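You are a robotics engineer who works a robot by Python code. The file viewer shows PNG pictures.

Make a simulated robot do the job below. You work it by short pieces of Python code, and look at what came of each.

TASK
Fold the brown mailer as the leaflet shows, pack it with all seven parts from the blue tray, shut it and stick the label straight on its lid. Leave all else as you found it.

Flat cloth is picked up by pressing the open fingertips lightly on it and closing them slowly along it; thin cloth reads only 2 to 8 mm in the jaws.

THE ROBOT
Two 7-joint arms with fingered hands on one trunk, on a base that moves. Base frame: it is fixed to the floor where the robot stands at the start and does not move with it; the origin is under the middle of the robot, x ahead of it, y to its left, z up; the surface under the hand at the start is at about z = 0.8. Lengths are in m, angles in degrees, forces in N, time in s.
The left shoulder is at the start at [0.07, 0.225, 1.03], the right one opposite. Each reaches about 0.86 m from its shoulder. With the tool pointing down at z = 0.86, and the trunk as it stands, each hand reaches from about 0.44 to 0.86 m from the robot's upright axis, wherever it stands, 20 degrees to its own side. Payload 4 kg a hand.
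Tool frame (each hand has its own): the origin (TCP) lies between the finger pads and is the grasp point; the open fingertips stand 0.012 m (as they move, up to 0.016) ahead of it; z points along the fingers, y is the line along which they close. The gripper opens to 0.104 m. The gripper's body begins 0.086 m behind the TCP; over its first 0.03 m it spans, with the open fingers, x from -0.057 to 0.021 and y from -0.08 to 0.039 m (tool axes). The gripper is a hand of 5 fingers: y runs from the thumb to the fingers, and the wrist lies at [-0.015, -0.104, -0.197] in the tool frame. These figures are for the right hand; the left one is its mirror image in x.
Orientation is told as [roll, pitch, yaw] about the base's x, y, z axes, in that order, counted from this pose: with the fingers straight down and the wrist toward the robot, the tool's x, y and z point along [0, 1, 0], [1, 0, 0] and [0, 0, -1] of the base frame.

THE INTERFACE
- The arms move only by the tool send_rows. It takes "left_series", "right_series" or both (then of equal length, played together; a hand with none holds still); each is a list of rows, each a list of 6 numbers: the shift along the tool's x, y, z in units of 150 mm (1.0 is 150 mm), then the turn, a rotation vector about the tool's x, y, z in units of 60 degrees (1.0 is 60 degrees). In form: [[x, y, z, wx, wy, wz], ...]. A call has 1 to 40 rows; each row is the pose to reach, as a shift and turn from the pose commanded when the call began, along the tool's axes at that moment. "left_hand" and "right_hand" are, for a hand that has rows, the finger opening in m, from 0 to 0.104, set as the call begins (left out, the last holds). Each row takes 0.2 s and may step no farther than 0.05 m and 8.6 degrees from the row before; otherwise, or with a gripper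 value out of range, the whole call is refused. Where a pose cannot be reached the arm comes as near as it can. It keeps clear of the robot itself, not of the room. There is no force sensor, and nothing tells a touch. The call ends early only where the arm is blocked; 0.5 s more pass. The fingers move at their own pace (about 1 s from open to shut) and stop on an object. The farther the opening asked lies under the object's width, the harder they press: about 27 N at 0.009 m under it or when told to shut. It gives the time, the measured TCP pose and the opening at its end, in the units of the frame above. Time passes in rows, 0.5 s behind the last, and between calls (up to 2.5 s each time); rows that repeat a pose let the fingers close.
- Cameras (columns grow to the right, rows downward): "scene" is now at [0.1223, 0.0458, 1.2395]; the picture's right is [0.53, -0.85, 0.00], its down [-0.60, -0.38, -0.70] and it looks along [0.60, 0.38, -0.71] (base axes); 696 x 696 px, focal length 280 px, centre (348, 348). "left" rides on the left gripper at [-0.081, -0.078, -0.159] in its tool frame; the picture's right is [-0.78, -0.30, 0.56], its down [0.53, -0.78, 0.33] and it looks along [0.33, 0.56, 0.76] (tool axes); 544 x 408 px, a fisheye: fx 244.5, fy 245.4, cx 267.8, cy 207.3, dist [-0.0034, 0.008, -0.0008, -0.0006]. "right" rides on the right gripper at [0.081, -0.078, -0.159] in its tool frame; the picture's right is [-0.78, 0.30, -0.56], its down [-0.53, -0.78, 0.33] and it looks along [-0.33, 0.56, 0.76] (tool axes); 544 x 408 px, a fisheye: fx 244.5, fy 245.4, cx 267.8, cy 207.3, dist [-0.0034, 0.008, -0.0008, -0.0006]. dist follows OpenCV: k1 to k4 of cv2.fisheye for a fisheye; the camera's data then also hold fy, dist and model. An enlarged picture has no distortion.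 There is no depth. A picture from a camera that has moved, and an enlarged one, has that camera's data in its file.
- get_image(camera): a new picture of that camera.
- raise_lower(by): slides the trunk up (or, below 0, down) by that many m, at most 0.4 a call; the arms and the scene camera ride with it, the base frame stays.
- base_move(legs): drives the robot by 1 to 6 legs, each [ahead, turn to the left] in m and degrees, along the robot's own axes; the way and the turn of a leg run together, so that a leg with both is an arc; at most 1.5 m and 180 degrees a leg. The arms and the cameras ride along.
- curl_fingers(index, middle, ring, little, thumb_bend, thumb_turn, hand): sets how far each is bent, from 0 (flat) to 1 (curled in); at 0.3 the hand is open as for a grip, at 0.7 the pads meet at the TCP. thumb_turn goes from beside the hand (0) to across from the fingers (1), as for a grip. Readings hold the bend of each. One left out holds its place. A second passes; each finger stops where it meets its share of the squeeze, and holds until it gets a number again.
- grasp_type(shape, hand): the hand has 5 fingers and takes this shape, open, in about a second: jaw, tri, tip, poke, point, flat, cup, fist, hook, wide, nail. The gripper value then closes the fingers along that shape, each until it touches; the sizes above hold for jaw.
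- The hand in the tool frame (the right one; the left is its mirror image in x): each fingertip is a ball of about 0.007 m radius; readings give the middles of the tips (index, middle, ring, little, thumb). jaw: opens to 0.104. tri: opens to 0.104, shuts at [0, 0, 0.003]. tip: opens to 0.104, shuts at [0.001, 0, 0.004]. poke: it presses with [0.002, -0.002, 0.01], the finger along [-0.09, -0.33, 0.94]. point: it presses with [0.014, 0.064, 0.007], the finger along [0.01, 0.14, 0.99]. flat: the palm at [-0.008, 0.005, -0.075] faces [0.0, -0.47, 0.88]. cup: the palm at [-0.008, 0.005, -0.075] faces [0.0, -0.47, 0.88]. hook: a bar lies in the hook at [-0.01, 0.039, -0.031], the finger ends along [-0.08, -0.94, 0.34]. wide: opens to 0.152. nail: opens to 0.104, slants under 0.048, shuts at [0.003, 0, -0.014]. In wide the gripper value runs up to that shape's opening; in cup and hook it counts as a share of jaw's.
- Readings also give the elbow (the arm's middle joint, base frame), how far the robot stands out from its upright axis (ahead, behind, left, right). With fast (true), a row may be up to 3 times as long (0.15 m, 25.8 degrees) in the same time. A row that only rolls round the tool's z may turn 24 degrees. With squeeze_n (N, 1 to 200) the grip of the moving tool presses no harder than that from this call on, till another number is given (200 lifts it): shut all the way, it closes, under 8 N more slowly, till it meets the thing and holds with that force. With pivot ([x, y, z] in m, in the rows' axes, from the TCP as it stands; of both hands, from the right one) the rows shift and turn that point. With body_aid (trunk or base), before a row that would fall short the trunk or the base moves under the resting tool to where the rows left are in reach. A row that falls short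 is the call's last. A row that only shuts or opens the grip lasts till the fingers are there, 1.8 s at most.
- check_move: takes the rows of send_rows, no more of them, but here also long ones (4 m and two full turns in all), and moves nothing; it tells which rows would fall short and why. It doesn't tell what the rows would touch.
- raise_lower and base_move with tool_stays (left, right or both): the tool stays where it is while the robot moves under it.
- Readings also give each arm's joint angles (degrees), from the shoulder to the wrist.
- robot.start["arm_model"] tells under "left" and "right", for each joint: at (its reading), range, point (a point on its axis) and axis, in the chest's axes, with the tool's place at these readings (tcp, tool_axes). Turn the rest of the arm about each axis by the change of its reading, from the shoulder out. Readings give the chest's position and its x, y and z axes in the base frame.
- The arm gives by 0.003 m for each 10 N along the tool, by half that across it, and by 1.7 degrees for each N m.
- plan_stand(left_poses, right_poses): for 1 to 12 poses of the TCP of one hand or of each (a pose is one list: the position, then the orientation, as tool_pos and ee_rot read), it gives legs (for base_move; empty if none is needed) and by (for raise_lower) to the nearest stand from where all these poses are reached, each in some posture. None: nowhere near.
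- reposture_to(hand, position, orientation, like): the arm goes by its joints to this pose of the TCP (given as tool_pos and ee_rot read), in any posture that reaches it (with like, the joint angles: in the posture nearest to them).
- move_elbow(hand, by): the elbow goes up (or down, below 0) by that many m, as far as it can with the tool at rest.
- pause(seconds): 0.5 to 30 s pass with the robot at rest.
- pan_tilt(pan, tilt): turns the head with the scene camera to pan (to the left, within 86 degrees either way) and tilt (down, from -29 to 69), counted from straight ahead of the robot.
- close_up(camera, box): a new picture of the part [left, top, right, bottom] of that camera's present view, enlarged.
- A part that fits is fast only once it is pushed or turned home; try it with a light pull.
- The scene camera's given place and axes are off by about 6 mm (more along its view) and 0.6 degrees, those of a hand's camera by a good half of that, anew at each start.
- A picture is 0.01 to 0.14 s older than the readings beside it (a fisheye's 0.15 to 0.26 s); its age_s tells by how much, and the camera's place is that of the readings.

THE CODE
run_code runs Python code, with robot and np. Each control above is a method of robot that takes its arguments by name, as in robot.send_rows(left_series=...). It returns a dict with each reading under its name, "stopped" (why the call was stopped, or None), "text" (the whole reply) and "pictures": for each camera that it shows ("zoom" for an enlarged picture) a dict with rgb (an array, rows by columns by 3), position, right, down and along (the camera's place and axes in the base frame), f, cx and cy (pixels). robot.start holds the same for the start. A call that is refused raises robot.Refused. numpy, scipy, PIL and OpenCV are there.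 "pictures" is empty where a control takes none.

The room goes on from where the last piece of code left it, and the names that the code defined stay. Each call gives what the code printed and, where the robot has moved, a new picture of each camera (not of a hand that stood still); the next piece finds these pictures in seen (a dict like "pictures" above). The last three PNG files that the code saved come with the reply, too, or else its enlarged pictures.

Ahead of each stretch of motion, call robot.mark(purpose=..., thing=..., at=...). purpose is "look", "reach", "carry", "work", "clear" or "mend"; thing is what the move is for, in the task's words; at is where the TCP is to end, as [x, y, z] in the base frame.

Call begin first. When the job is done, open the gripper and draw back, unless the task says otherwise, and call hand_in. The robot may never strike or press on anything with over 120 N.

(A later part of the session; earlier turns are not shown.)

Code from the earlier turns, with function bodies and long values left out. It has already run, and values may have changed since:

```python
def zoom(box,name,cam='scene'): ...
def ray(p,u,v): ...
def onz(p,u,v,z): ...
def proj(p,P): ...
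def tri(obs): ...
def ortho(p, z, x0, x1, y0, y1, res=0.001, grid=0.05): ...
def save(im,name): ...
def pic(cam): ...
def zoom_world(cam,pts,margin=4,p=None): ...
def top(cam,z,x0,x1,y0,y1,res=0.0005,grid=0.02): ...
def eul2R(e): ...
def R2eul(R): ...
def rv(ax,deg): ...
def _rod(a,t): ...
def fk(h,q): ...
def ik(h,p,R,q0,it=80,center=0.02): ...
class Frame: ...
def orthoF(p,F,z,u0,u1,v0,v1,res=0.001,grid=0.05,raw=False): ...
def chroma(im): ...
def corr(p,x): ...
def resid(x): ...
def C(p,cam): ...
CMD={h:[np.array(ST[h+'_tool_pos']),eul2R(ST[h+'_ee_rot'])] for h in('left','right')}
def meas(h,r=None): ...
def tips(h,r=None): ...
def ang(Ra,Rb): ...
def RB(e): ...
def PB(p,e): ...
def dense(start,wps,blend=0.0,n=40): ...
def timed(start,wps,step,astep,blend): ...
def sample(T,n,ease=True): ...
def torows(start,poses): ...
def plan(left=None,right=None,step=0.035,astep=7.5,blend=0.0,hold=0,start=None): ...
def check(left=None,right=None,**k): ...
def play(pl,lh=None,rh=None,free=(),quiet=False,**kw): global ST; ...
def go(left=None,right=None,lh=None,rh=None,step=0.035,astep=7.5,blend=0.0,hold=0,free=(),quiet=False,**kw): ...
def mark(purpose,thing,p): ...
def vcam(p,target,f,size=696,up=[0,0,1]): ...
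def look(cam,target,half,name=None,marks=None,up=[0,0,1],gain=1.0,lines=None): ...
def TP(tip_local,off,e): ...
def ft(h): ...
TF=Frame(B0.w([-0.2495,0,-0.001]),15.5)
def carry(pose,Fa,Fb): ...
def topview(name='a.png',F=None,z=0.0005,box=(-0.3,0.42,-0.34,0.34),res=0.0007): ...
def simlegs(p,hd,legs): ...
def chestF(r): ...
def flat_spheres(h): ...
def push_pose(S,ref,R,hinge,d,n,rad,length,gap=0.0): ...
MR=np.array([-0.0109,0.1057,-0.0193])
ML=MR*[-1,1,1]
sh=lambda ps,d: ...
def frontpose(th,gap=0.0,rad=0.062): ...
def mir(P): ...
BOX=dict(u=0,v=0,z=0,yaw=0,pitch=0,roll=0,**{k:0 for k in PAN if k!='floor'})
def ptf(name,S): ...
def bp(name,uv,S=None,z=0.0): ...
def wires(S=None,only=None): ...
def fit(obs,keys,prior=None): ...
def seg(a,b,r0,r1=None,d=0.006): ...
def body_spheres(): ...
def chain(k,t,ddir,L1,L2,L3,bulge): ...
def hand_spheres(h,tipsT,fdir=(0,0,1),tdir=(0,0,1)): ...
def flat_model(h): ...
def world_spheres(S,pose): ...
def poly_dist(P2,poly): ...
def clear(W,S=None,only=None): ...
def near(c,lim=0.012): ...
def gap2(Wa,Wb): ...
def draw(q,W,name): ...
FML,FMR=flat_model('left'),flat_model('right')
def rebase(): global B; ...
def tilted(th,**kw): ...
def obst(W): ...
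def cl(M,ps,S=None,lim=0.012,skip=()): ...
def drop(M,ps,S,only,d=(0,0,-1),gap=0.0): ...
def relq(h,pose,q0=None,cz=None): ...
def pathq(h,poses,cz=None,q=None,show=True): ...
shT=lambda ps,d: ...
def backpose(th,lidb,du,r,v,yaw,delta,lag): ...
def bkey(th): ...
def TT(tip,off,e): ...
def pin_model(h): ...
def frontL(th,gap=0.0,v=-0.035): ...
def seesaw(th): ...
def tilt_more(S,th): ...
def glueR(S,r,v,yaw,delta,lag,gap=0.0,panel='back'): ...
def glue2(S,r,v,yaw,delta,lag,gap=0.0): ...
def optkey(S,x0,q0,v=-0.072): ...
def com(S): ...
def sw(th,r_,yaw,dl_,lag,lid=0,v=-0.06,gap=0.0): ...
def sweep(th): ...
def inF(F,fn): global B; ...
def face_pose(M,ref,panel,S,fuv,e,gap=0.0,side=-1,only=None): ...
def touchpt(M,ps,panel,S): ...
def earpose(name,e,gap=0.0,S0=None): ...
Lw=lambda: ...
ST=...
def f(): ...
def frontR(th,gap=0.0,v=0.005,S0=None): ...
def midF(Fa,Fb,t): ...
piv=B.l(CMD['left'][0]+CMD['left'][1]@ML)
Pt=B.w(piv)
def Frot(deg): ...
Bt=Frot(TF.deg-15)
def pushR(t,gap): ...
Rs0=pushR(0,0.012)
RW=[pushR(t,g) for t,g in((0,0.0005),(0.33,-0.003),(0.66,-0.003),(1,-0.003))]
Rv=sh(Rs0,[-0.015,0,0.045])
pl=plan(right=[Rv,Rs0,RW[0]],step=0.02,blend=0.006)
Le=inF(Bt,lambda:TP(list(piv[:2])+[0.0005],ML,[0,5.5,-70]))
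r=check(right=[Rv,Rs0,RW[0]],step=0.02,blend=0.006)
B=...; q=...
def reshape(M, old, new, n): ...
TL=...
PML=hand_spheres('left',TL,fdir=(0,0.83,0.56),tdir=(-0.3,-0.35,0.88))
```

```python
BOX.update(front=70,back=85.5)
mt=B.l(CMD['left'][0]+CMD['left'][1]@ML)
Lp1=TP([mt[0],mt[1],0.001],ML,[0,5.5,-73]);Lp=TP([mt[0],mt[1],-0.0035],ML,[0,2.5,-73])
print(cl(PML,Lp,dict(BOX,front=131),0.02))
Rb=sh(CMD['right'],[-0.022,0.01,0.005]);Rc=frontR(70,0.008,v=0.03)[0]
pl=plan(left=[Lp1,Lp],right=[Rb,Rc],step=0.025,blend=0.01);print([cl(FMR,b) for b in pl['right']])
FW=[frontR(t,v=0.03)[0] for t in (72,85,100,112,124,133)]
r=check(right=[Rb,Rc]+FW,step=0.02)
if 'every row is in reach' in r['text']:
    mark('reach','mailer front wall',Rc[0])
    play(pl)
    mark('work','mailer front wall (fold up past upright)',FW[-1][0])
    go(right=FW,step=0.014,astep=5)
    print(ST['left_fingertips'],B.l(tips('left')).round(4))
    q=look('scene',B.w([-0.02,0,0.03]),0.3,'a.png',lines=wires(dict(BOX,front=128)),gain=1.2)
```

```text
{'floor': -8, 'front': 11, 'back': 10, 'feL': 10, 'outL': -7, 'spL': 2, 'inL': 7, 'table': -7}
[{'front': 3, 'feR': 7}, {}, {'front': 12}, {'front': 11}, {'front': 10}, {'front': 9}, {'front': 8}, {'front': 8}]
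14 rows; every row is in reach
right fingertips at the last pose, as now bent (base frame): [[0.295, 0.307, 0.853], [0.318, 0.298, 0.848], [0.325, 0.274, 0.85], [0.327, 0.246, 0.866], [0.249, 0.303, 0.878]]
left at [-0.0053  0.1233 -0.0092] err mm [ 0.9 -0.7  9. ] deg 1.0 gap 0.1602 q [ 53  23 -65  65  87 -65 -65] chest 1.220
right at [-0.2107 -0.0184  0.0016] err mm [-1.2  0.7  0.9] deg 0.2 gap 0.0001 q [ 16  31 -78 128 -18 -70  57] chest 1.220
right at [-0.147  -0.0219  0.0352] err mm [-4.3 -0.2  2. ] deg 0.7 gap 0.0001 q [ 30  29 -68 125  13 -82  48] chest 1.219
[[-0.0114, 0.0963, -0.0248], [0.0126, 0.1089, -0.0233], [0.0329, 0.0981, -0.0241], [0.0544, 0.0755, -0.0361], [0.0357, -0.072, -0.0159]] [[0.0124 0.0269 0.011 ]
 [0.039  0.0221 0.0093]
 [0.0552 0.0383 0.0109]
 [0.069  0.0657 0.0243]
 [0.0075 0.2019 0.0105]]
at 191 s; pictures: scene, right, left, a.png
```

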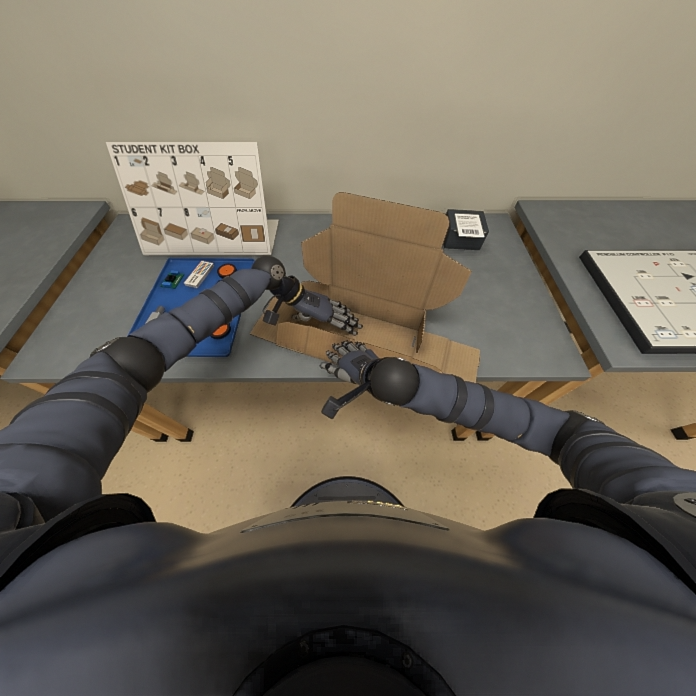

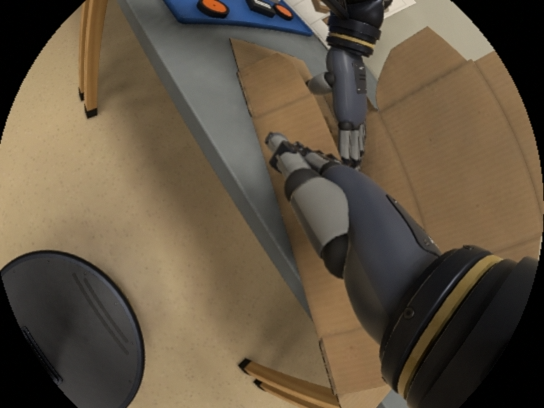

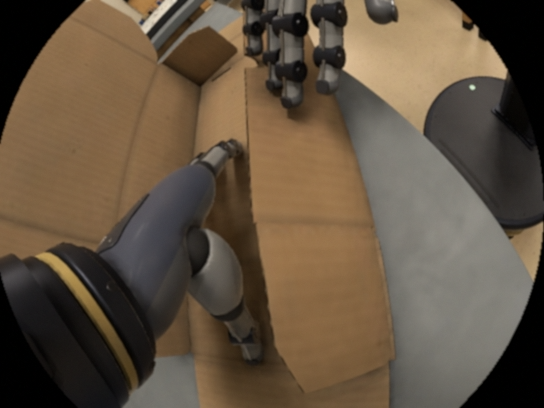

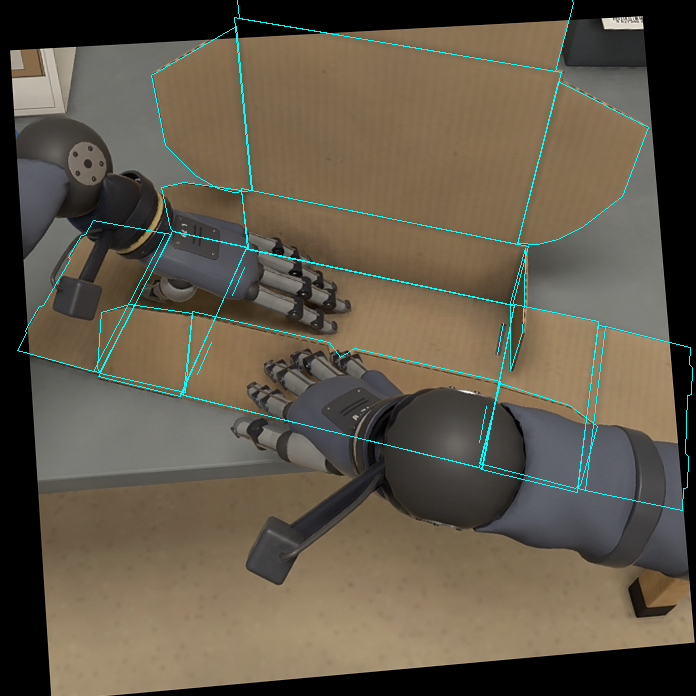

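```python
def earpose(name,e,gap=0.0,S0=None):
    S=dict(S0 or BOX);S[name]=e;sg=-1 if name[2]=='R' else 1
    M,ref=(FMR,MR) if sg<0 else (FML,ML);K=[0,45,90,130]
    if name[0]=='b':
        yaw=np.interp(e,K,[118,108,88,66]);rad=np.interp(e,K,[0.046,0.052,0.058,0.062]);u=0.0865+0.03;roll=0;pit=-4
    else:
        yaw=np.interp(e,K,[46,62,84,100]);rad=np.interp(e,K,[0.054,0.058,0.060,0.060]);u=-0.0865-np.interp(e,K,[0.035,0.04,0.044,0.044]);roll=np.interp(e,K,[-10,-28,-42,-44]);pit=np.interp(e,K,[-10,-4,0,0])
    return face_pose(M,ref,name,S,(u,sg*(0.13+rad)),[-sg*roll,pit,-sg*yaw],gap),S
S0=dict(BOX,front=86)
E=[]
for e in (0,20,45,70,90,110,130):
    ps,S=earpose('feR',e,S0=S0);E.append(ps);print(e,touchpt(FMR,ps,'feR',S),cl(FMR,ps,S,0.02),round(gap2(world_spheres(FMR,ps),world_spheres(PML,CMD['left'])),3))
Fb=[frontR(136,v=0.03)[0],frontR(118,v=0.03)[0],frontR(98,v=0.03)[0],frontR(86,0.012,v=0.015)[0]]
Er=earpose('feR',0,0.016,S0=S0)[0]
pl=plan(right=[Er],start={'right':Fb[-1]});print([cl(FMR,b,S0) for b in pl['right']])
_=pathq('right',Fb+[Er]+E)
```

```text
0 (41, [-0.127, -0.202]) {'feR': 0} 0.226
20 (41, [-0.132, -0.206]) {'feR': 0} 0.219
45 (19, [-0.125, -0.188]) {'feR': 0} 0.201
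70 (19, [-0.127, -0.19]) {'feR': 0} 0.18
90 (19, [-0.129, -0.192]) {'feR': 0, 'beR': 18} 0.159
110 (19, [-0.129, -0.192]) {'feR': 0} 0.139
130 (0, [-0.118, -0.169]) {'front': 17, 'feR': 0} 0.124
[{}, {}, {}, {}, {}, {}, {}, {}, {}]
[ 30  29 -68 124  14 -82  48] er 0.000 mg 19 elbow [-0.16 -0.41  0.17]
[ 28  29 -70 127   9 -82  50] er 0.000 mg 16 elbow [-0.17 -0.41  0.16]
[ 24  30 -73 129  -1 -78  52] er 0.000 mg 14 elbow [-0.19 -0.42  0.15]
[ 18  33 -75 132 -10 -75  54] er 0.000 mg 12 elbow [-0.22 -0.45  0.15]
[ -3  71 -76 140 -41 -59  77] er 0.000 mg 3 elbow [-0.26 -0.61  0.29]
[ -2  72 -74 140 -38 -57  77] er 0.000 mg 4 elbow [-0.25 -0.62  0.3 ]
[  3  75 -72 140 -31 -55  66] er 0.000 mg 4 elbow [-0.24 -0.62  0.32]
[  9  76 -70 138 -24 -53  51] er 0.000 mg 6 elbow [-0.23 -0.62  0.32]
[ 14  77 -69 134 -20 -44  37] er 0.000 mg 10 elbow [-0.22 -0.61  0.33]
[ 18  76 -69 130 -19 -36  27] er 0.000 mg 13 elbow [-0.22 -0.61  0.33]
[ 23  74 -70 126 -12 -28  17] er 0.000 mg 17 elbow [-0.21 -0.6   0.32]
[ 29  72 -74 123  -4 -20   6] er 0.000 mg 21 elbow [-0.19 -0.6   0.32]
at 191 s; pictures: none, as the robot has not moved
```

```python
def earpose(name,e,gap=0.0,S0=None):
    S=dict(S0 or BOX);S[name]=e;sg=-1 if name[2]=='R' else 1
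    M,ref=(FMR,MR) if sg<0 else (FML,ML);K=[0,45,90,130]
    if name[0]=='b':
        yaw=np.interp(e,K,[118,108,88,66]);rad=np.interp(e,K,[0.046,0.052,0.058,0.062]);u=0.0865+0.03;roll=0;pit=-4
    else:
        yaw=np.interp(e,K,[50,64,86,108]);rad=np.interp(e,K,[0.045,0.056,0.060,0.066]);u=-0.0865-np.interp(e,K,[0.036,0.04,0.044,0.044]);roll=np.interp(e,K,[-14,-28,-42,-44]);pit=np.interp(e,K,[-15,-8,-2,0])
    return face_pose(M,ref,name,S,(u,sg*(0.13+rad)),[-sg*roll,pit,-sg*yaw],gap),S
Er=earpose('feR',0,0.016,S0=S0)[0]
r=check(right=Fb+[Er],step=0.03,blend=0.005)
if 'every row is in reach' in r['text']:
    go(right=Fb[:1],step=0.012)
    mark('reach','mailer front right ear',Er[0])
    go(right=Fb[1:]+[Er],step=0.035,blend=0.008)
    q=look('scene',B.w([-0.02,0,0.03]),0.3,'a.png',lines=wires(S0),gain=1.2)
    q2=look('right',bp('feR',(-0.12,-0.15),S0)[0],0.1,'b.png',lines=wires(S0,['front','feR','outR']),gain=1.3)
```

```text
12 rows; every row is in reach
right fingertips at the last pose, as now bent (base frame): [[0.212, 0.088, 0.825], [0.236, 0.079, 0.832], [0.24, 0.059, 0.841], [0.237, 0.026, 0.85], [0.16, 0.083, 0.834]]
right at [-0.1439 -0.0221  0.034 ] err mm [-4.2 -0.3  2.5] deg 0.7 gap 0.0001 q [ 30  29 -68 125  13 -82  48] chest 1.219
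right at [-0.1933 -0.2463 -0.015 ] err mm [-0.1 -1.1  0.5] deg 0.2 gap 0.0001 q [ -3  70 -78 136 -51 -58  80] chest 1.218
at 194 s; pictures: scene, right, a.png, b.png
```

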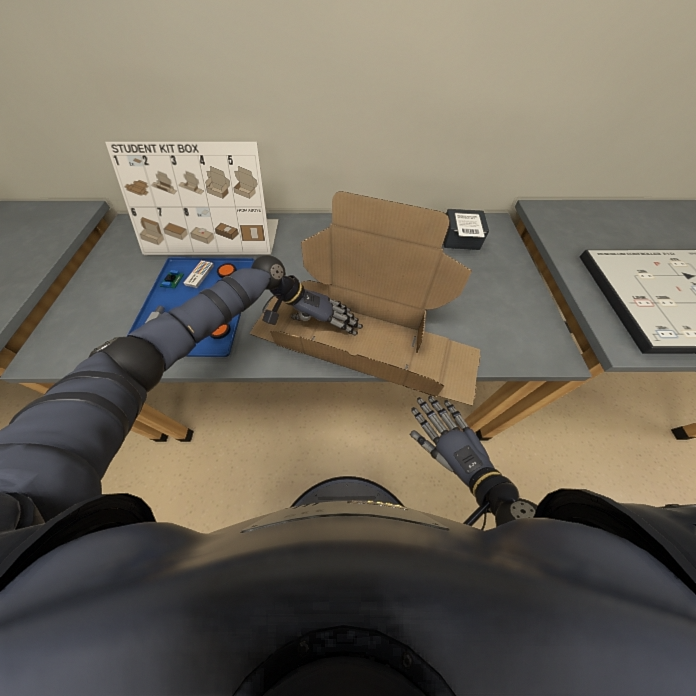

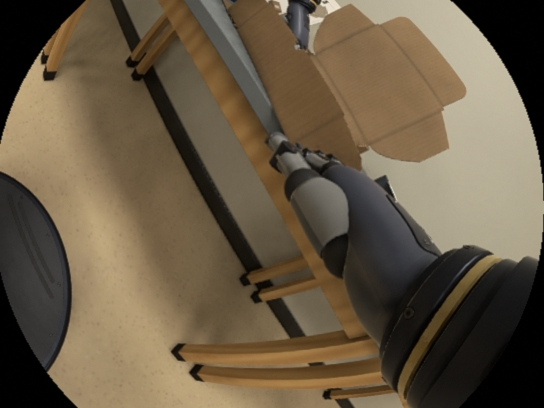

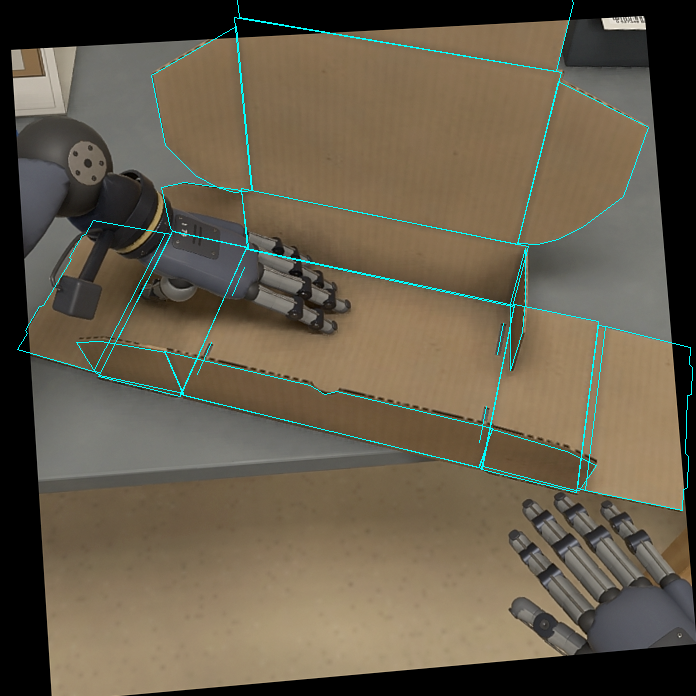

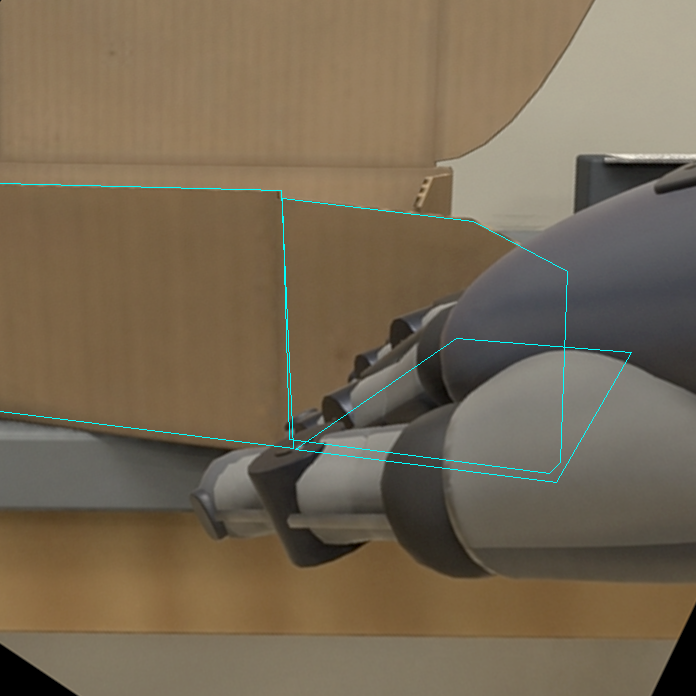

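```python
BOX.update(front=87.5)
E=[]
for e in (0,20,45,70,90,110,122,133):
    ps,S=earpose('feR',e);E.append(ps);print(e,touchpt(FMR,ps,'feR',S),cl(FMR,ps,S,0.02))
r=check(right=E,step=0.018,astep=7)
if 'every row is in reach' in r['text']:
    mark('work','mailer front right ear (fold in)',E[-1][0])
    go(right=E,step=0.018,astep=7)
    q=look('scene',B.w([-0.03,-0.1,0.03]),0.16,'a.png',lines=wires(dict(BOX,feR=130)),gain=1.2)
    q2=look('left',B.w([-0.03,-0.1,0.03]),0.13,'b.png',lines=wires(dict(BOX,feR=130),['feR','beR','front','back']),gain=1.2)
```

```text
0 (41, [-0.129, -0.193]) {'feR': 0}
20 (41, [-0.133, -0.2]) {'feR': 0}
45 (19, [-0.125, -0.186]) {'feR': 0}
70 (19, [-0.127, -0.189]) {'feR': 0}
90 (19, [-0.129, -0.191]) {'feR': 0, 'beR': 16}
110 (19, [-0.129, -0.195]) {'feR': 0, 'beR': 16}
122 (19, [-0.129, -0.197]) {'feR': 0, 'beR': 20}
133 (0, [-0.118, -0.175]) {'front': 19, 'feR': 0, 'outR': 20}
16 rows; every row is in reach
right fingertips at the last pose, as now bent (base frame): [[0.321, 0.137, 0.831], [0.337, 0.153, 0.845], [0.35, 0.148, 0.864], [0.363, 0.127, 0.888], [0.293, 0.093, 0.83]]
right at [ 0.0062 -0.1922  0.0251] err mm [ 0.9 -0.3  1. ] deg 0.1 gap 0.0001 q [ 50  72 -93 117   2 -10   2] chest 1.218
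at 199 s; pictures: scene, right, a.png, b.png
```

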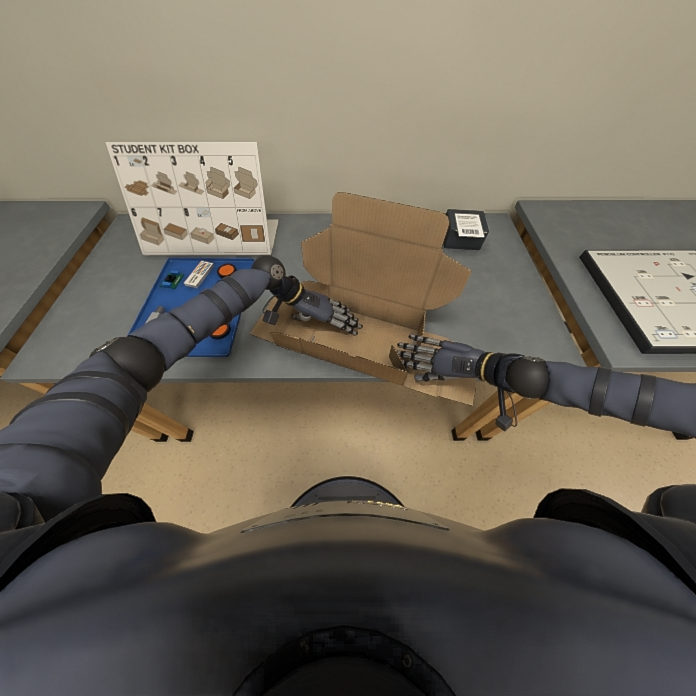

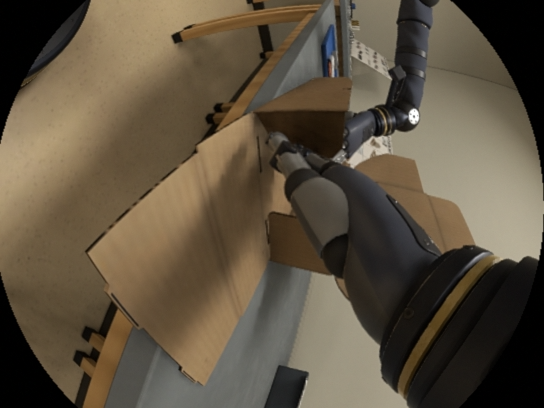

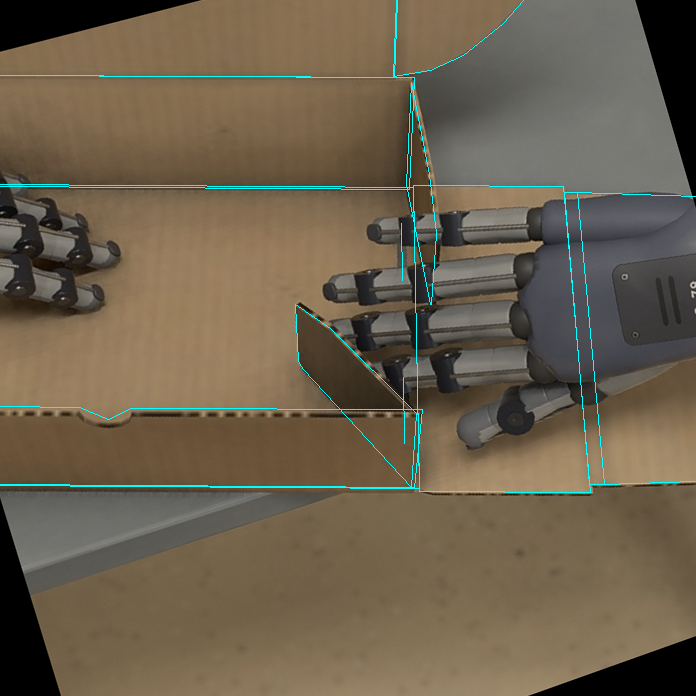

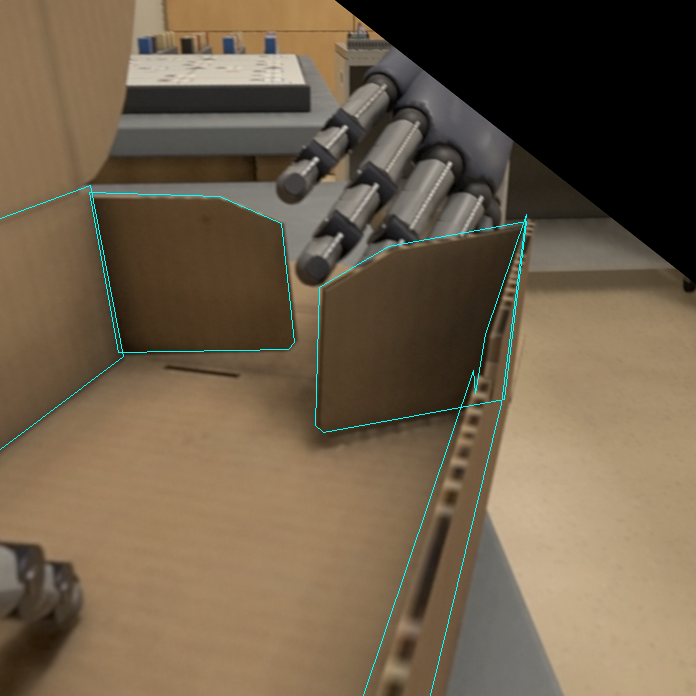

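```python
BOX.update(feR=86,front=87)
def sidepose(th,sg=-1,gap=0.0,S0=None):
    n='R' if sg<0 else 'L';M,ref=(FMR,MR) if sg<0 else (FML,ML)
    S=dict(S0 or BOX);S['out'+n]=th;K=[0,15,30,50,70,92]
    u=np.interp(th,K,[-0.070,-0.070,-0.067,-0.058,-0.045,-0.03]);r=np.interp(th,K,[0.064,0.064,0.064,0.063,0.062,0.06])
    pit=np.interp(th,K,[-30,-30,-28,-26,-22,-18]);yaw=np.interp(th,K,[42,44,50,62,74,84])
    return face_pose(M,ref,'out'+n,S,(u,sg*(0.133+r)),[0,pit,-sg*yaw],gap,only=['out'+n,'sp'+n,'in'+n]),S
SW=[]
for th in (0,8,15,30,45,60,75,90):
    ps,S=sidepose(th);SW.append(ps);print(th,touchpt(FMR,ps,'outR',S),cl(FMR,ps,S,0.02),B.l(ps[0]+ps[1]@MR).round(3))
Su=sidepose(0,gap=0.008)[0];Sf=sh(Su,[-0.045,-0.005,0.0]);St=sh(Sf,[-0.002,0,0.045])
Eb=[earpose('feR',108)[0],earpose('feR',86,0.008)[0]]
Em=TP([-0.075,-0.19,0.05],MR,[-20,-16,64])
WP=Eb+[Em,St,Sf,Su]
pl=plan(right=WP,step=0.035,blend=0.008);print([cl(FMR,b) for b in pl['right']])
_=pathq('right',WP+SW)
r=check(right=WP+SW,step=0.035)
```

```text
0 (23, [-0.079, -0.205]) {'outR': 1, 'spR': 1, 'inR': 0} [-0.07  -0.197 -0.011]
8 (0, [-0.091, -0.185]) {'outR': 0, 'spR': 2, 'inR': 3} [-0.07  -0.198 -0.001]
15 (0, [-0.092, -0.186]) {'outR': 0, 'spR': 5, 'inR': 7} [-0.07  -0.198  0.005]
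30 (0, [-0.09, -0.189]) {'outR': 0, 'spR': 9, 'inR': 12} [-0.067 -0.195  0.02 ]
45 (0, [-0.084, -0.193]) {'outR': 0, 'spR': 11, 'inR': 14} [-0.06  -0.187  0.035]
60 (19, [-0.05, -0.193]) {'outR': 0, 'spR': 10, 'inR': 15} [-0.052 -0.174  0.048]
75 (19, [-0.041, -0.193]) {'feR': 15, 'outR': 0, 'spR': 11, 'inR': 17} [-0.042 -0.16   0.056]
90 (19, [-0.031, -0.193]) {'feR': -1, 'beR': 14, 'outR': 0, 'spR': 12, 'inR': 18} [-0.031 -0.145  0.059]
[{'feR': -10}, {'feR': -9}, {'feR': -7}, {'feR': 5}, {}, {}, {}, {}, {}, {}, {}, {}, {}, {}, {'outR': 10, 'spR': 9, 'inR': 8}, {'outR': 9, 'spR': 9, 'inR': 8}]
[ 27  75 -73 123 -11 -20  16] er 0.000 mg 21 elbow [-0.2  -0.6   0.33]
[ 12  78 -64 128 -25 -31  34] er 0.000 mg 15 elbow [-0.23 -0.62  0.33]
[ -8  81 -60 132 -52 -36  82] er 0.000 mg 12 elbow [-0.25 -0.63  0.35]
[-18  67 -64 121 -84 -48 120] er 0.000 mg 23 elbow [-0.29 -0.62  0.28]
[-16  62 -66 111 -89 -47 126] er 0.000 mg 33 elbow [-0.3  -0.61  0.25]
[-11  62 -64 109 -85 -42 127] er 0.000 mg 34 elbow [-0.29 -0.6   0.25]
[-11  63 -64 111 -84 -42 126] er 0.000 mg 32 elbow [-0.28 -0.6   0.25]
[-11  65 -64 113 -84 -42 126] er 0.000 mg 31 elbow [-0.28 -0.61  0.26]
[-10  67 -64 114 -84 -41 127] er 0.000 mg 30 elbow [-0.28 -0.61  0.27]
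[ -7  72 -64 117 -85 -34 130] er 0.000 mg 27 elbow [-0.26 -0.62  0.3 ]
[ -1  77 -64 117 -97 -24 143] er 0.000 mg 27 elbow [-0.25 -0.62  0.33]
[  18   80  -77  115 -119  -15  168] er 0.000 mg 4 elbow [-0.22 -0.62  0.35]
[  87   74 -147  114 -116  -20  172] er 0.009 mg 0 elbow [-0.16 -0.59  0.4 ]
[  91   70 -147  114 -116  -14  172] er 0.034 mg 0 elbow [-0.14 -0.57  0.4 ]
22 rows; every row is in reach
right fingertips at the last pose, as now bent (base frame): [[0.308, 0.094, 0.858], [0.333, 0.099, 0.855], [0.352, 0.087, 0.861], [0.369, 0.058, 0.865], [0.272, 0.058, 0.87]]
at 199 s; pictures: scene
```

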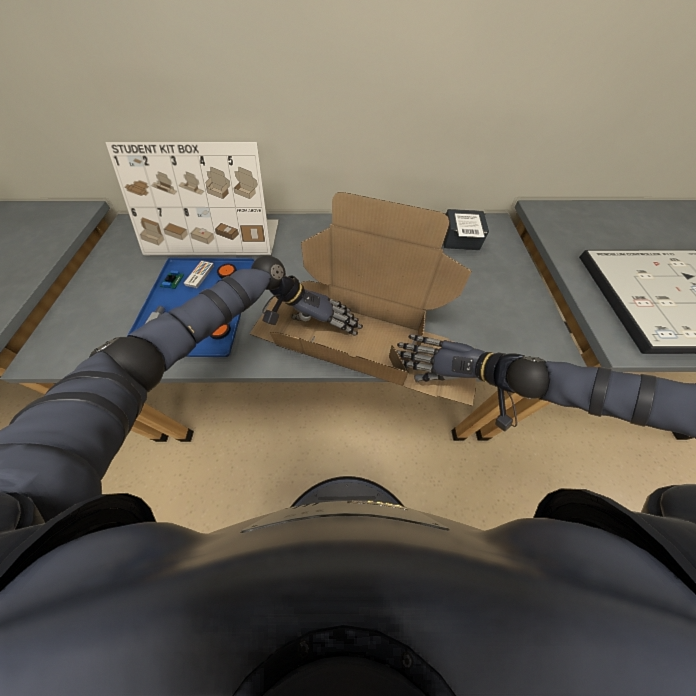

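```python
G=0.048
def jawM(h,g):
    y=g/2+0.0072;z=0.0035+0.004*np.sin(np.pi*np.clip(g/0.104,0,1));a=np.radians(np.interp(g,[0,0.104],[-19,8]))
    T=[[0.006,y,z],[-0.011,y,z+0.0005],[-0.0275,y+0.001,z-0.004],[-0.0425,y,z-0.018],[0,-y-0.001,z-0.001]]
    if h=='left': T=[[-t[0],t[1],t[2]] for t in T]
    return hand_spheres(h,T,fdir=(0,np.sin(a),np.cos(a)),tdir=(0,-np.sin(a),np.cos(a)))
JR=jawM('right',G);FT=np.array([0,G/2+0.0072,0.0075]);TH=np.array([0,-G/2-0.008,0.0065])
def Jp(s,z,p,ref,sg=-1,u0=-0.012,yaw=90): return TP([u0,sg*s,z],ref,[0,p,-sg*yaw])
JW=[Jp(0.207,0.098,-48,FT),Jp(0.160,0.124,-48,FT),Jp(0.126,0.120,-47,FT),Jp(0.149,0.060,-45,TH),Jp(0.141,0.052,-35,TH),Jp(0.141,0.043,-17,TH),Jp(0.141,0.034,0,TH)]
for w in JW: print((B.l(w[0]+w[1]@FT))[1:].round(3),(B.l(w[0]+w[1]@TH))[1:].round(3))
for q0 in ([-11,63,-64,111,-84,-42,126],[0,35,-40,111,-30,-30,80],[0,30,-40,100,120,30,-70],[10,25,-40,100,60,-30,0]):
    print(q0);_=pathq('right',[SW[0],SW[3],SW[5],SW[7]]+JW[:1]+JW[3:],q=q0)
r=check(right=WP+SW+JW,step=0.05,astep=12)
```

```text
[-0.207  0.098] [-0.25   0.052]
[-0.16   0.124] [-0.203  0.078]
[-0.126  0.12 ] [-0.17   0.074]
[-0.104  0.104] [-0.149  0.06 ]
[-0.089  0.087] [-0.141  0.052]
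[-0.08   0.061] [-0.141  0.043]
[-0.078  0.033] [-0.141  0.034]
[-11, 63, -64, 111, -84, -42, 126]
[-11  63 -64 111 -84 -42 126] er 0.000 mg 32 elbow [-0.28 -0.6   0.25]
[ -8  72 -64 117 -85 -34 130] er 0.000 mg 27 elbow [-0.26 -0.62  0.3 ]
[  16   80  -75  115 -120  -15  168] er 0.000 mg 3 elbow [-0.23 -0.62  0.35]
[  91   70 -147  114 -116  -14  172] er 0.034 mg 0 elbow [-0.14 -0.57  0.4 ]
[  83   67 -147  102 -124  -57  172] er 0.106 mg 0 elbow [-0.13 -0.56  0.38]
[  90   55 -147  107 -111  -45  172] er 0.063 mg 0 elbow [-0.09 -0.51  0.4 ]
[  95   53 -147  109 -106  -32  172] er 0.052 mg 0 elbow [-0.08 -0.5   0.42]
[ 102   47 -147  111  -97  -11  172] er 0.033 mg 0 elbow [-0.06 -0.47  0.45]
[  97   44 -133  105  -75   16  153] er 0.000 mg 13 elbow [-0.05 -0.45  0.43]
[0, 35, -40, 111, -30, -30, 80]
[-44  15   4 111 -79  18  86] er 0.000 mg 21 elbow [-0.53 -0.48  0.18]
[-45  31   2 117 -84  16 102] er 0.000 mg 20 elbow [-0.48 -0.55  0.21]
[-35  51  -1 115 -78  27 108] er 0.000 mg 28 elbow [-0.37 -0.6   0.24]
[-13  59 -14 109 -77  41 112] er 0.000 mg 34 elbow [-0.28 -0.6   0.25]
[ -6  48  -4  91 -44  66  83] er 0.000 mg 48 elbow [-0.28 -0.56  0.2 ]
[  5  45 -18  98 -54  51  93] er 0.000 mg 46 elbow [-0.25 -0.53  0.18]
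[ 12  49 -29 101 -64  45 105] er 0.000 mg 42 elbow [-0.22 -0.53  0.2 ]
[ 28  53 -46 105 -88  44 133] er 0.000 mg 38 elbow [-0.17 -0.53  0.24]
[  38   47  -55  105 -106   58  152] er 0.000 mg 20 elbow [-0.14 -0.49  0.24]
[0, 30, -40, 100, 120, 30, -70]
[-29  56 -39 111  89  29 -55] er 0.000 mg 32 elbow [-0.35 -0.6   0.24]
[-27  67 -40 117  90  25 -51] er 0.000 mg 27 elbow [-0.31 -0.62  0.29]
[  0  79 -56 115  50  12  -4] er 0.000 mg 28 elbow [-0.24 -0.62  0.34]
[  60   77 -106  109  -15   17   66] er 0.000 mg 35 elbow [-0.18 -0.6   0.37]
[ 43  74 -85  91  11  55  43] er 0.000 mg 53 elbow [-0.18 -0.59  0.34]
[ 47  65 -84  97   6  37  50] er 0.000 mg 46 elbow [-0.15 -0.56  0.31]
[ 56  64 -91 101  -7  27  64] er 0.000 mg 42 elbow [-0.14 -0.55  0.33]
[  84   57 -121  105  -31   14   98] er 0.000 mg 26 elbow [-0.09 -0.51  0.39]
[ 105   37 -147  105  -40    7  124] er 0.000 mg 0 elbow [-0.05 -0.41  0.47]
[10, 25, -40, 100, 60, -30, 0]
[-44  32 -10 111  17   5   0] er 0.000 mg 22 elbow [-0.47 -0.55  0.2 ]
[-44  47 -10 117  21   3   5] er 0.000 mg 22 elbow [-0.42 -0.6   0.24]
[-16  76 -37 115  26   9  18] er 0.000 mg 28 elbow [-0.26 -0.63  0.32]
[ 49  78 -94 109 -24  18  75] er 0.000 mg 35 elbow [-0.19 -0.6   0.36]
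[ 33  73 -73  91   6  55  47] er 0.000 mg 53 elbow [-0.19 -0.6   0.33]
[ 39  65 -74  97  -2  37  55] er 0.000 mg 46 elbow [-0.16 -0.56  0.3 ]
[ 50  64 -83 101 -15  27  70] er 0.000 mg 42 elbow [-0.14 -0.55  0.32]
[  80   58 -114  105  -42   16  107] er 0.000 mg 32 elbow [-0.1  -0.52  0.38]
[ 103   39 -144  105  -52    8  135] er 0.000 mg 2 elbow [-0.05 -0.42  0.46]
24 rows; every row is in reach
right fingertips at the last pose, as now bent (base frame): [[0.352, 0.23, 0.862], [0.375, 0.237, 0.856], [0.396, 0.229, 0.864], [0.417, 0.205, 0.876], [0.321, 0.195, 0.887]]
at 199 s; pictures: scene
```

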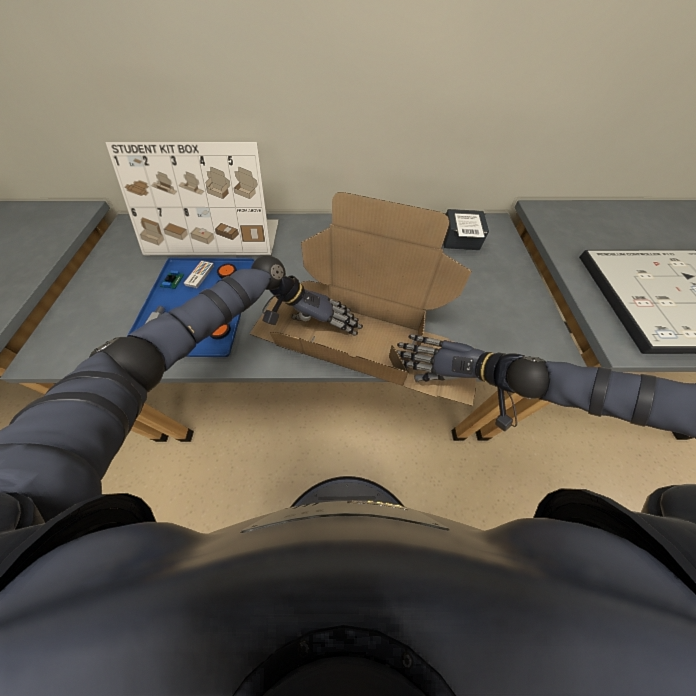

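```python
r=check(right=WP,step=0.035,blend=0.008)
if 'every row is in reach' in r['text']:
    mark('reach','mailer right side wall (from below)',Su[0])
    go(right=WP,step=0.035,blend=0.008)
    q=look('scene',B.w([-0.02,-0.15,0.02]),0.17,'a.png',lines=wires(),gain=1.2)
    q2=look('right',B.w([-0.07,-0.19,0.0]),0.07,'b.png',lines=wires(None,['outR','inR','front','feR']),gain=1.4)
    print(B.l(tips('right')).round(4))
```

```text
16 rows; every row is in reach
right fingertips at the last pose, as now bent (base frame): [[0.267, 0.064, 0.777], [0.29, 0.052, 0.777], [0.295, 0.03, 0.781], [0.289, -0.004, 0.78], [0.215, 0.059, 0.781]]
right at [-0.1374 -0.243  -0.0879] err mm [0.8 0.7 0.6] deg 0.2 gap 0.0001 q [ -5  63 -71 109 -84 -45 128] chest 1.220
[[-0.0932 -0.1875 -0.0217]
 [-0.0692 -0.1958 -0.0178]
 [-0.0635 -0.2193 -0.0177]
 [-0.0658 -0.2524 -0.0191]
 [-0.1453 -0.1958 -0.0195]]
at 202 s; pictures: scene, right, a.png, b.png
```

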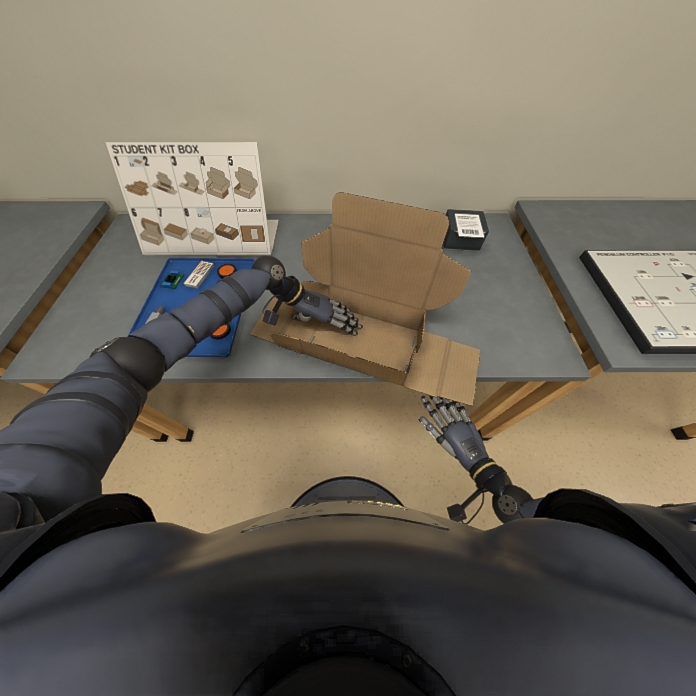

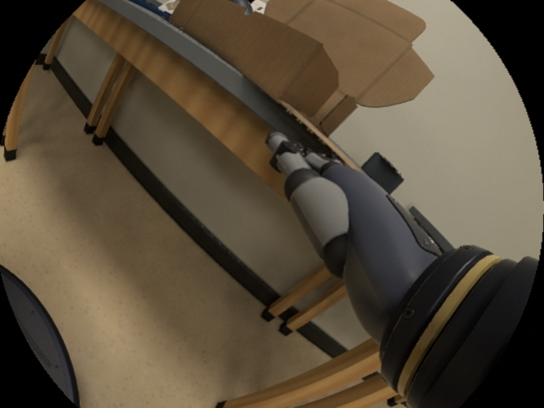

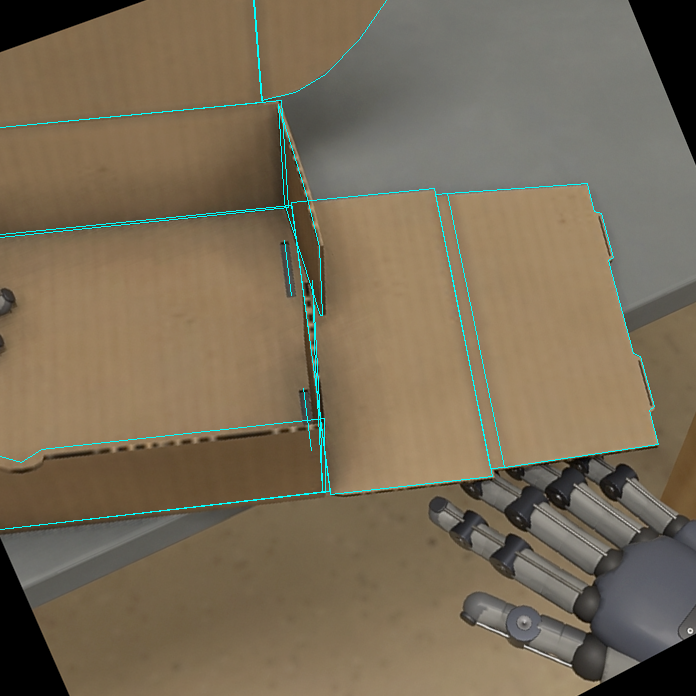

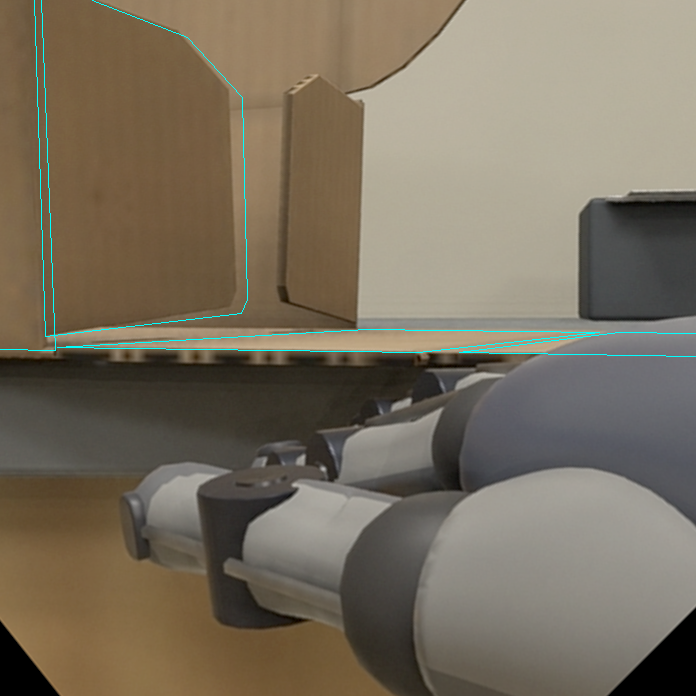

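```python
BOX.update(feR=88,front=86)
SW=[sidepose(th)[0] for th in (0,8,15,30,45,60,75,91)]
r=check(right=SW,step=0.014,astep=6)
if 'every row is in reach' in r['text']:
    mark('work','mailer right side wall (fold up)',SW[-1][0])
    go(right=SW,step=0.014,astep=6)
    S=dict(BOX,outR=90,beR=90,feR=90)
    q=look('scene',B.w([-0.0,-0.12,0.06]),0.17,'a.png',lines=wires(S),gain=1.2)
    q2=look('left',B.w([0,-0.13,0.07]),0.14,'b.png',lines=wires(S,['outR','inR','front','feR','beR']),gain=1.3)
    q3=look('right',B.w([-0.05,-0.13,0.07]),0.12,'c.png',lines=wires(S,['outR','inR','front']),gain=1.3)
```

```text
13 rows; right hand would fall short: row 11, 12, 13 (row 11: joint 3, 7 at its end (1 is at the shoulder); short by 0.013 m and 4.0 degrees; another posture of the arm reaches the last pose; with body_aid the robot looks for a place from which the rows are in reach)
right fingertips at the last pose, as now bent (base frame): [[0.309, 0.095, 0.858], [0.334, 0.102, 0.859], [0.353, 0.088, 0.861], [0.37, 0.059, 0.865], [0.273, 0.058, 0.87]]
at 202 s; pictures: scene
```

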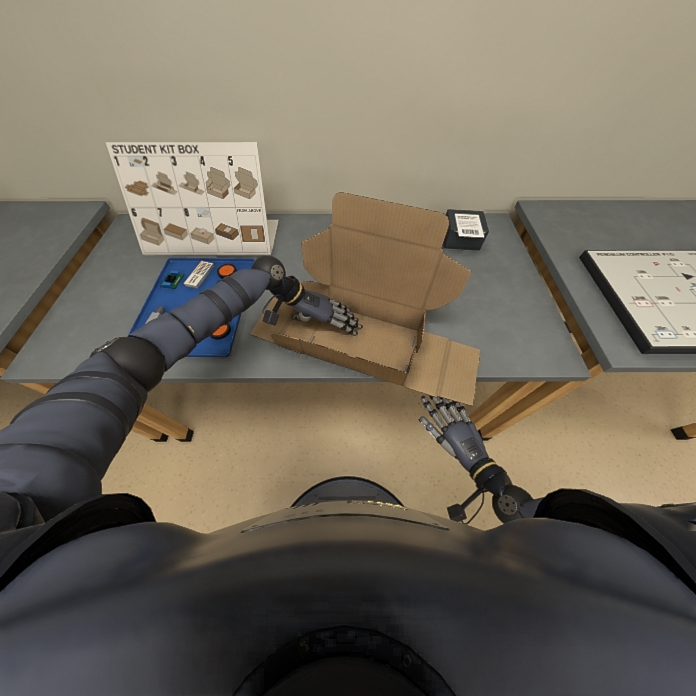

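```python
def sidepose(th,sg=-1,gap=0.0,S0=None,P=(-30,-30,-24,-14,-14,-18),Y=(42,44,50,62,74,84)):
    n='R' if sg<0 else 'L';M,ref=(FMR,MR) if sg<0 else (FML,ML)
    S=dict(S0 or BOX);S['out'+n]=th;K=[0,15,30,50,70,92]
    u=np.interp(th,K,[-0.070,-0.070,-0.067,-0.058,-0.045,-0.03]);r=np.interp(th,K,[0.064,0.064,0.064,0.063,0.062,0.06])
    return face_pose(M,ref,'out'+n,S,(u,sg*(0.133+r)),[0,np.interp(th,K,P),-sg*np.interp(th,K,Y)],gap,only=['out'+n,'sp'+n,'in'+n]),S
def quiet_check(**pl):
    return robot.check_move(**{h+'_series':torows(CMD[h],p) for h,p in pl.items()})['text'].split('\n')[0]
Jr=Jp(0.235,0.085,-40,FT)
for P,Y in (((-30,-30,-24,-14,-14,-18),(42,44,50,62,74,84)),((-30,-28,-20,-8,-8,-14),(42,44,52,66,80,90)),((-30,-30,-22,-12,-10,-10),(42,44,48,56,62,66)),((-30,-28,-18,-6,-2,-6),(42,46,56,72,86,96))):
    SW=[sidepose(th,P=P,Y=Y)[0] for th in (0,8,15,30,45,60,75,91)]
    p1=plan(right=SW,step=0.014,astep=6)['right'];p2=plan(right=[Jr],start={'right':SW[-1]})['right'];p3=plan(right=JW,step=0.02,start={'right':Jr})['right']
    o=pathq('right',p1+p2+p3,show=False)
    print(P,Y,len(p1+p2+p3));print(np.array([x[0][4:] for x in o[4:len(p1+p2)+4:1]]).round().astype(int).tolist(),o[-1][0].round())
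    print(quiet_check(right=(p1+p2+p3)[:40]))
```

```text
(-30, -30, -24, -14, -14, -18) (42, 44, 50, 62, 74, 84) 36
[[-73, -29, 120], [-67, -23, 116], [-57, -16, 108], [-50, -10, 101], [-34, -4, 86], [-26, 1, 79], [-28, 6, 81], [-29, 11, 81], [-29, 16, 80], [-30, 18, 80], [-25, 22, 74], [-17, 29, 66], [-11, 36, 60], [-7, 43, 57], [-4, 49, 54], [-3, 52, 54], [-1, 53, 52], [2, 54, 50], [2, 53, 50], [1, 50, 52]] [  88.   49. -121.  104.  -84.   23.  156.]
every row is in reach
(-30, -28, -20, -8, -8, -14) (42, 44, 52, 66, 80, 90) 37
[[-66, -28, 115], [-57, -21, 107], [-41, -15, 93], [-15, -10, 69], [22, -7, 32], [68, -8, -13], [100, -11, -46], [114, -17, -62], [123, -21, -73], [127, -26, -79], [128, -29, -82], [133, -31, -87], [142, -36, -97], [147, -42, -102], [146, -49, -103], [140, -57, -100], [134, -64, -96], [129, -68, -93], [126, -72, -92], [122, -73, -89], [119, -73, -85]] [ 25.  37. -33. 104.  65. -72. -34.]
every row is in reach
(-30, -30, -22, -12, -10, -10) (42, 44, 48, 56, 62, 66) 37
[[-64, -32, 113], [-55, -28, 106], [-42, -23, 95], [-29, -20, 84], [-13, -17, 70], [1, -16, 56], [14, -15, 44], [23, -16, 35], [28, -16, 30], [35, -11, 23], [50, 2, 9], [27, 13, 32], [14, 22, 43], [10, 31, 45], [9, 40, 46], [8, 48, 46], [7, 52, 46], [8, 53, 46], [11, 55, 43], [11, 53, 44], [10, 50, 45]] [ 103.   39. -144.  104.  -52.    8.  135.]
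every row is in reach
(-30, -28, -18, -6, -2, -6) (42, 46, 56, 72, 86, 96) 39
[[-69, -25, 118], [-60, -18, 110], [-44, -11, 95], [-6, -7, 59], [45, -7, 10], [78, -12, -24], [91, -18, -37], [99, -23, -46], [104, -29, -53], [109, -32, -60], [113, -36, -66], [114, -38, -68], [119, -38, -74], [130, -38, -85], [140, -41, -95], [147, -44, -102], [149, -49, -105], [145, -56, -103], [138, -62, -98], [131, -67, -94], [127, -71, -93], [123, -72, -89], [119, -72, -86]] [ 25.  37. -33. 104.  65. -72. -34.]
every row is in reach
at 202 s; pictures: scene
```

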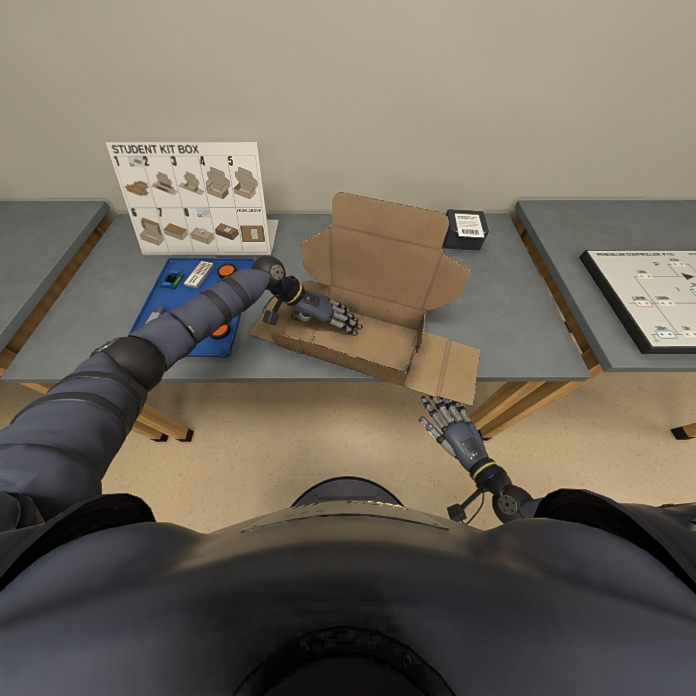

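```python
SW=[]
for th in (0,8,15,30,45,60,75,91):
    ps,S=sidepose(th);SW.append(ps);print(th,touchpt(FMR,ps,'outR',S),cl(FMR,ps,S,0.02))
pl=plan(right=SW,step=0.014,astep=6)
if 'every row is in reach' in quiet_check(**pl):
    mark('work','mailer right side wall (fold up)',SW[-1][0])
    play(pl)
    S=dict(BOX,outR=90,beR=90,feR=90)
    q=look('scene',B.w([-0.0,-0.12,0.06]),0.17,'a.png',lines=wires(S),gain=1.2)
    q2=look('left',B.w([0,-0.13,0.07]),0.14,'b.png',lines=wires(S,['outR','inR','front','feR','beR']),gain=1.3)
    q3=look('right',B.w([-0.05,-0.13,0.07]),0.12,'c.png',lines=wires(S,['outR','inR','front']),gain=1.3)
```

```text
0 (23, [-0.079, -0.205]) {'outR': 1, 'spR': 1, 'inR': 0}
8 (0, [-0.091, -0.185]) {'outR': 0, 'spR': 2, 'inR': 3}
15 (0, [-0.092, -0.186]) {'outR': 0, 'spR': 5, 'inR': 7}
30 (0, [-0.09, -0.189]) {'outR': 0, 'spR': 9, 'inR': 11}
45 (0, [-0.084, -0.193]) {'outR': 0, 'spR': 8, 'inR': 11}
60 (0, [-0.076, -0.196]) {'outR': 0, 'spR': 8, 'inR': 12}
75 (19, [-0.041, -0.193]) {'feR': 16, 'outR': 0, 'spR': 10, 'inR': 16}
91 (19, [-0.03, -0.192]) {'feR': 0, 'beR': 12, 'outR': 0, 'spR': 12, 'inR': 18}
right at [-0.0523 -0.2393  0.0096] err mm [-0.1 -2.4  0.8] deg 0.3 gap 0.0001 q [ 42  78 -86 109 -31  19  81] chest 1.220
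at 206 s; pictures: scene, right, a.png, b.png, c.png
```

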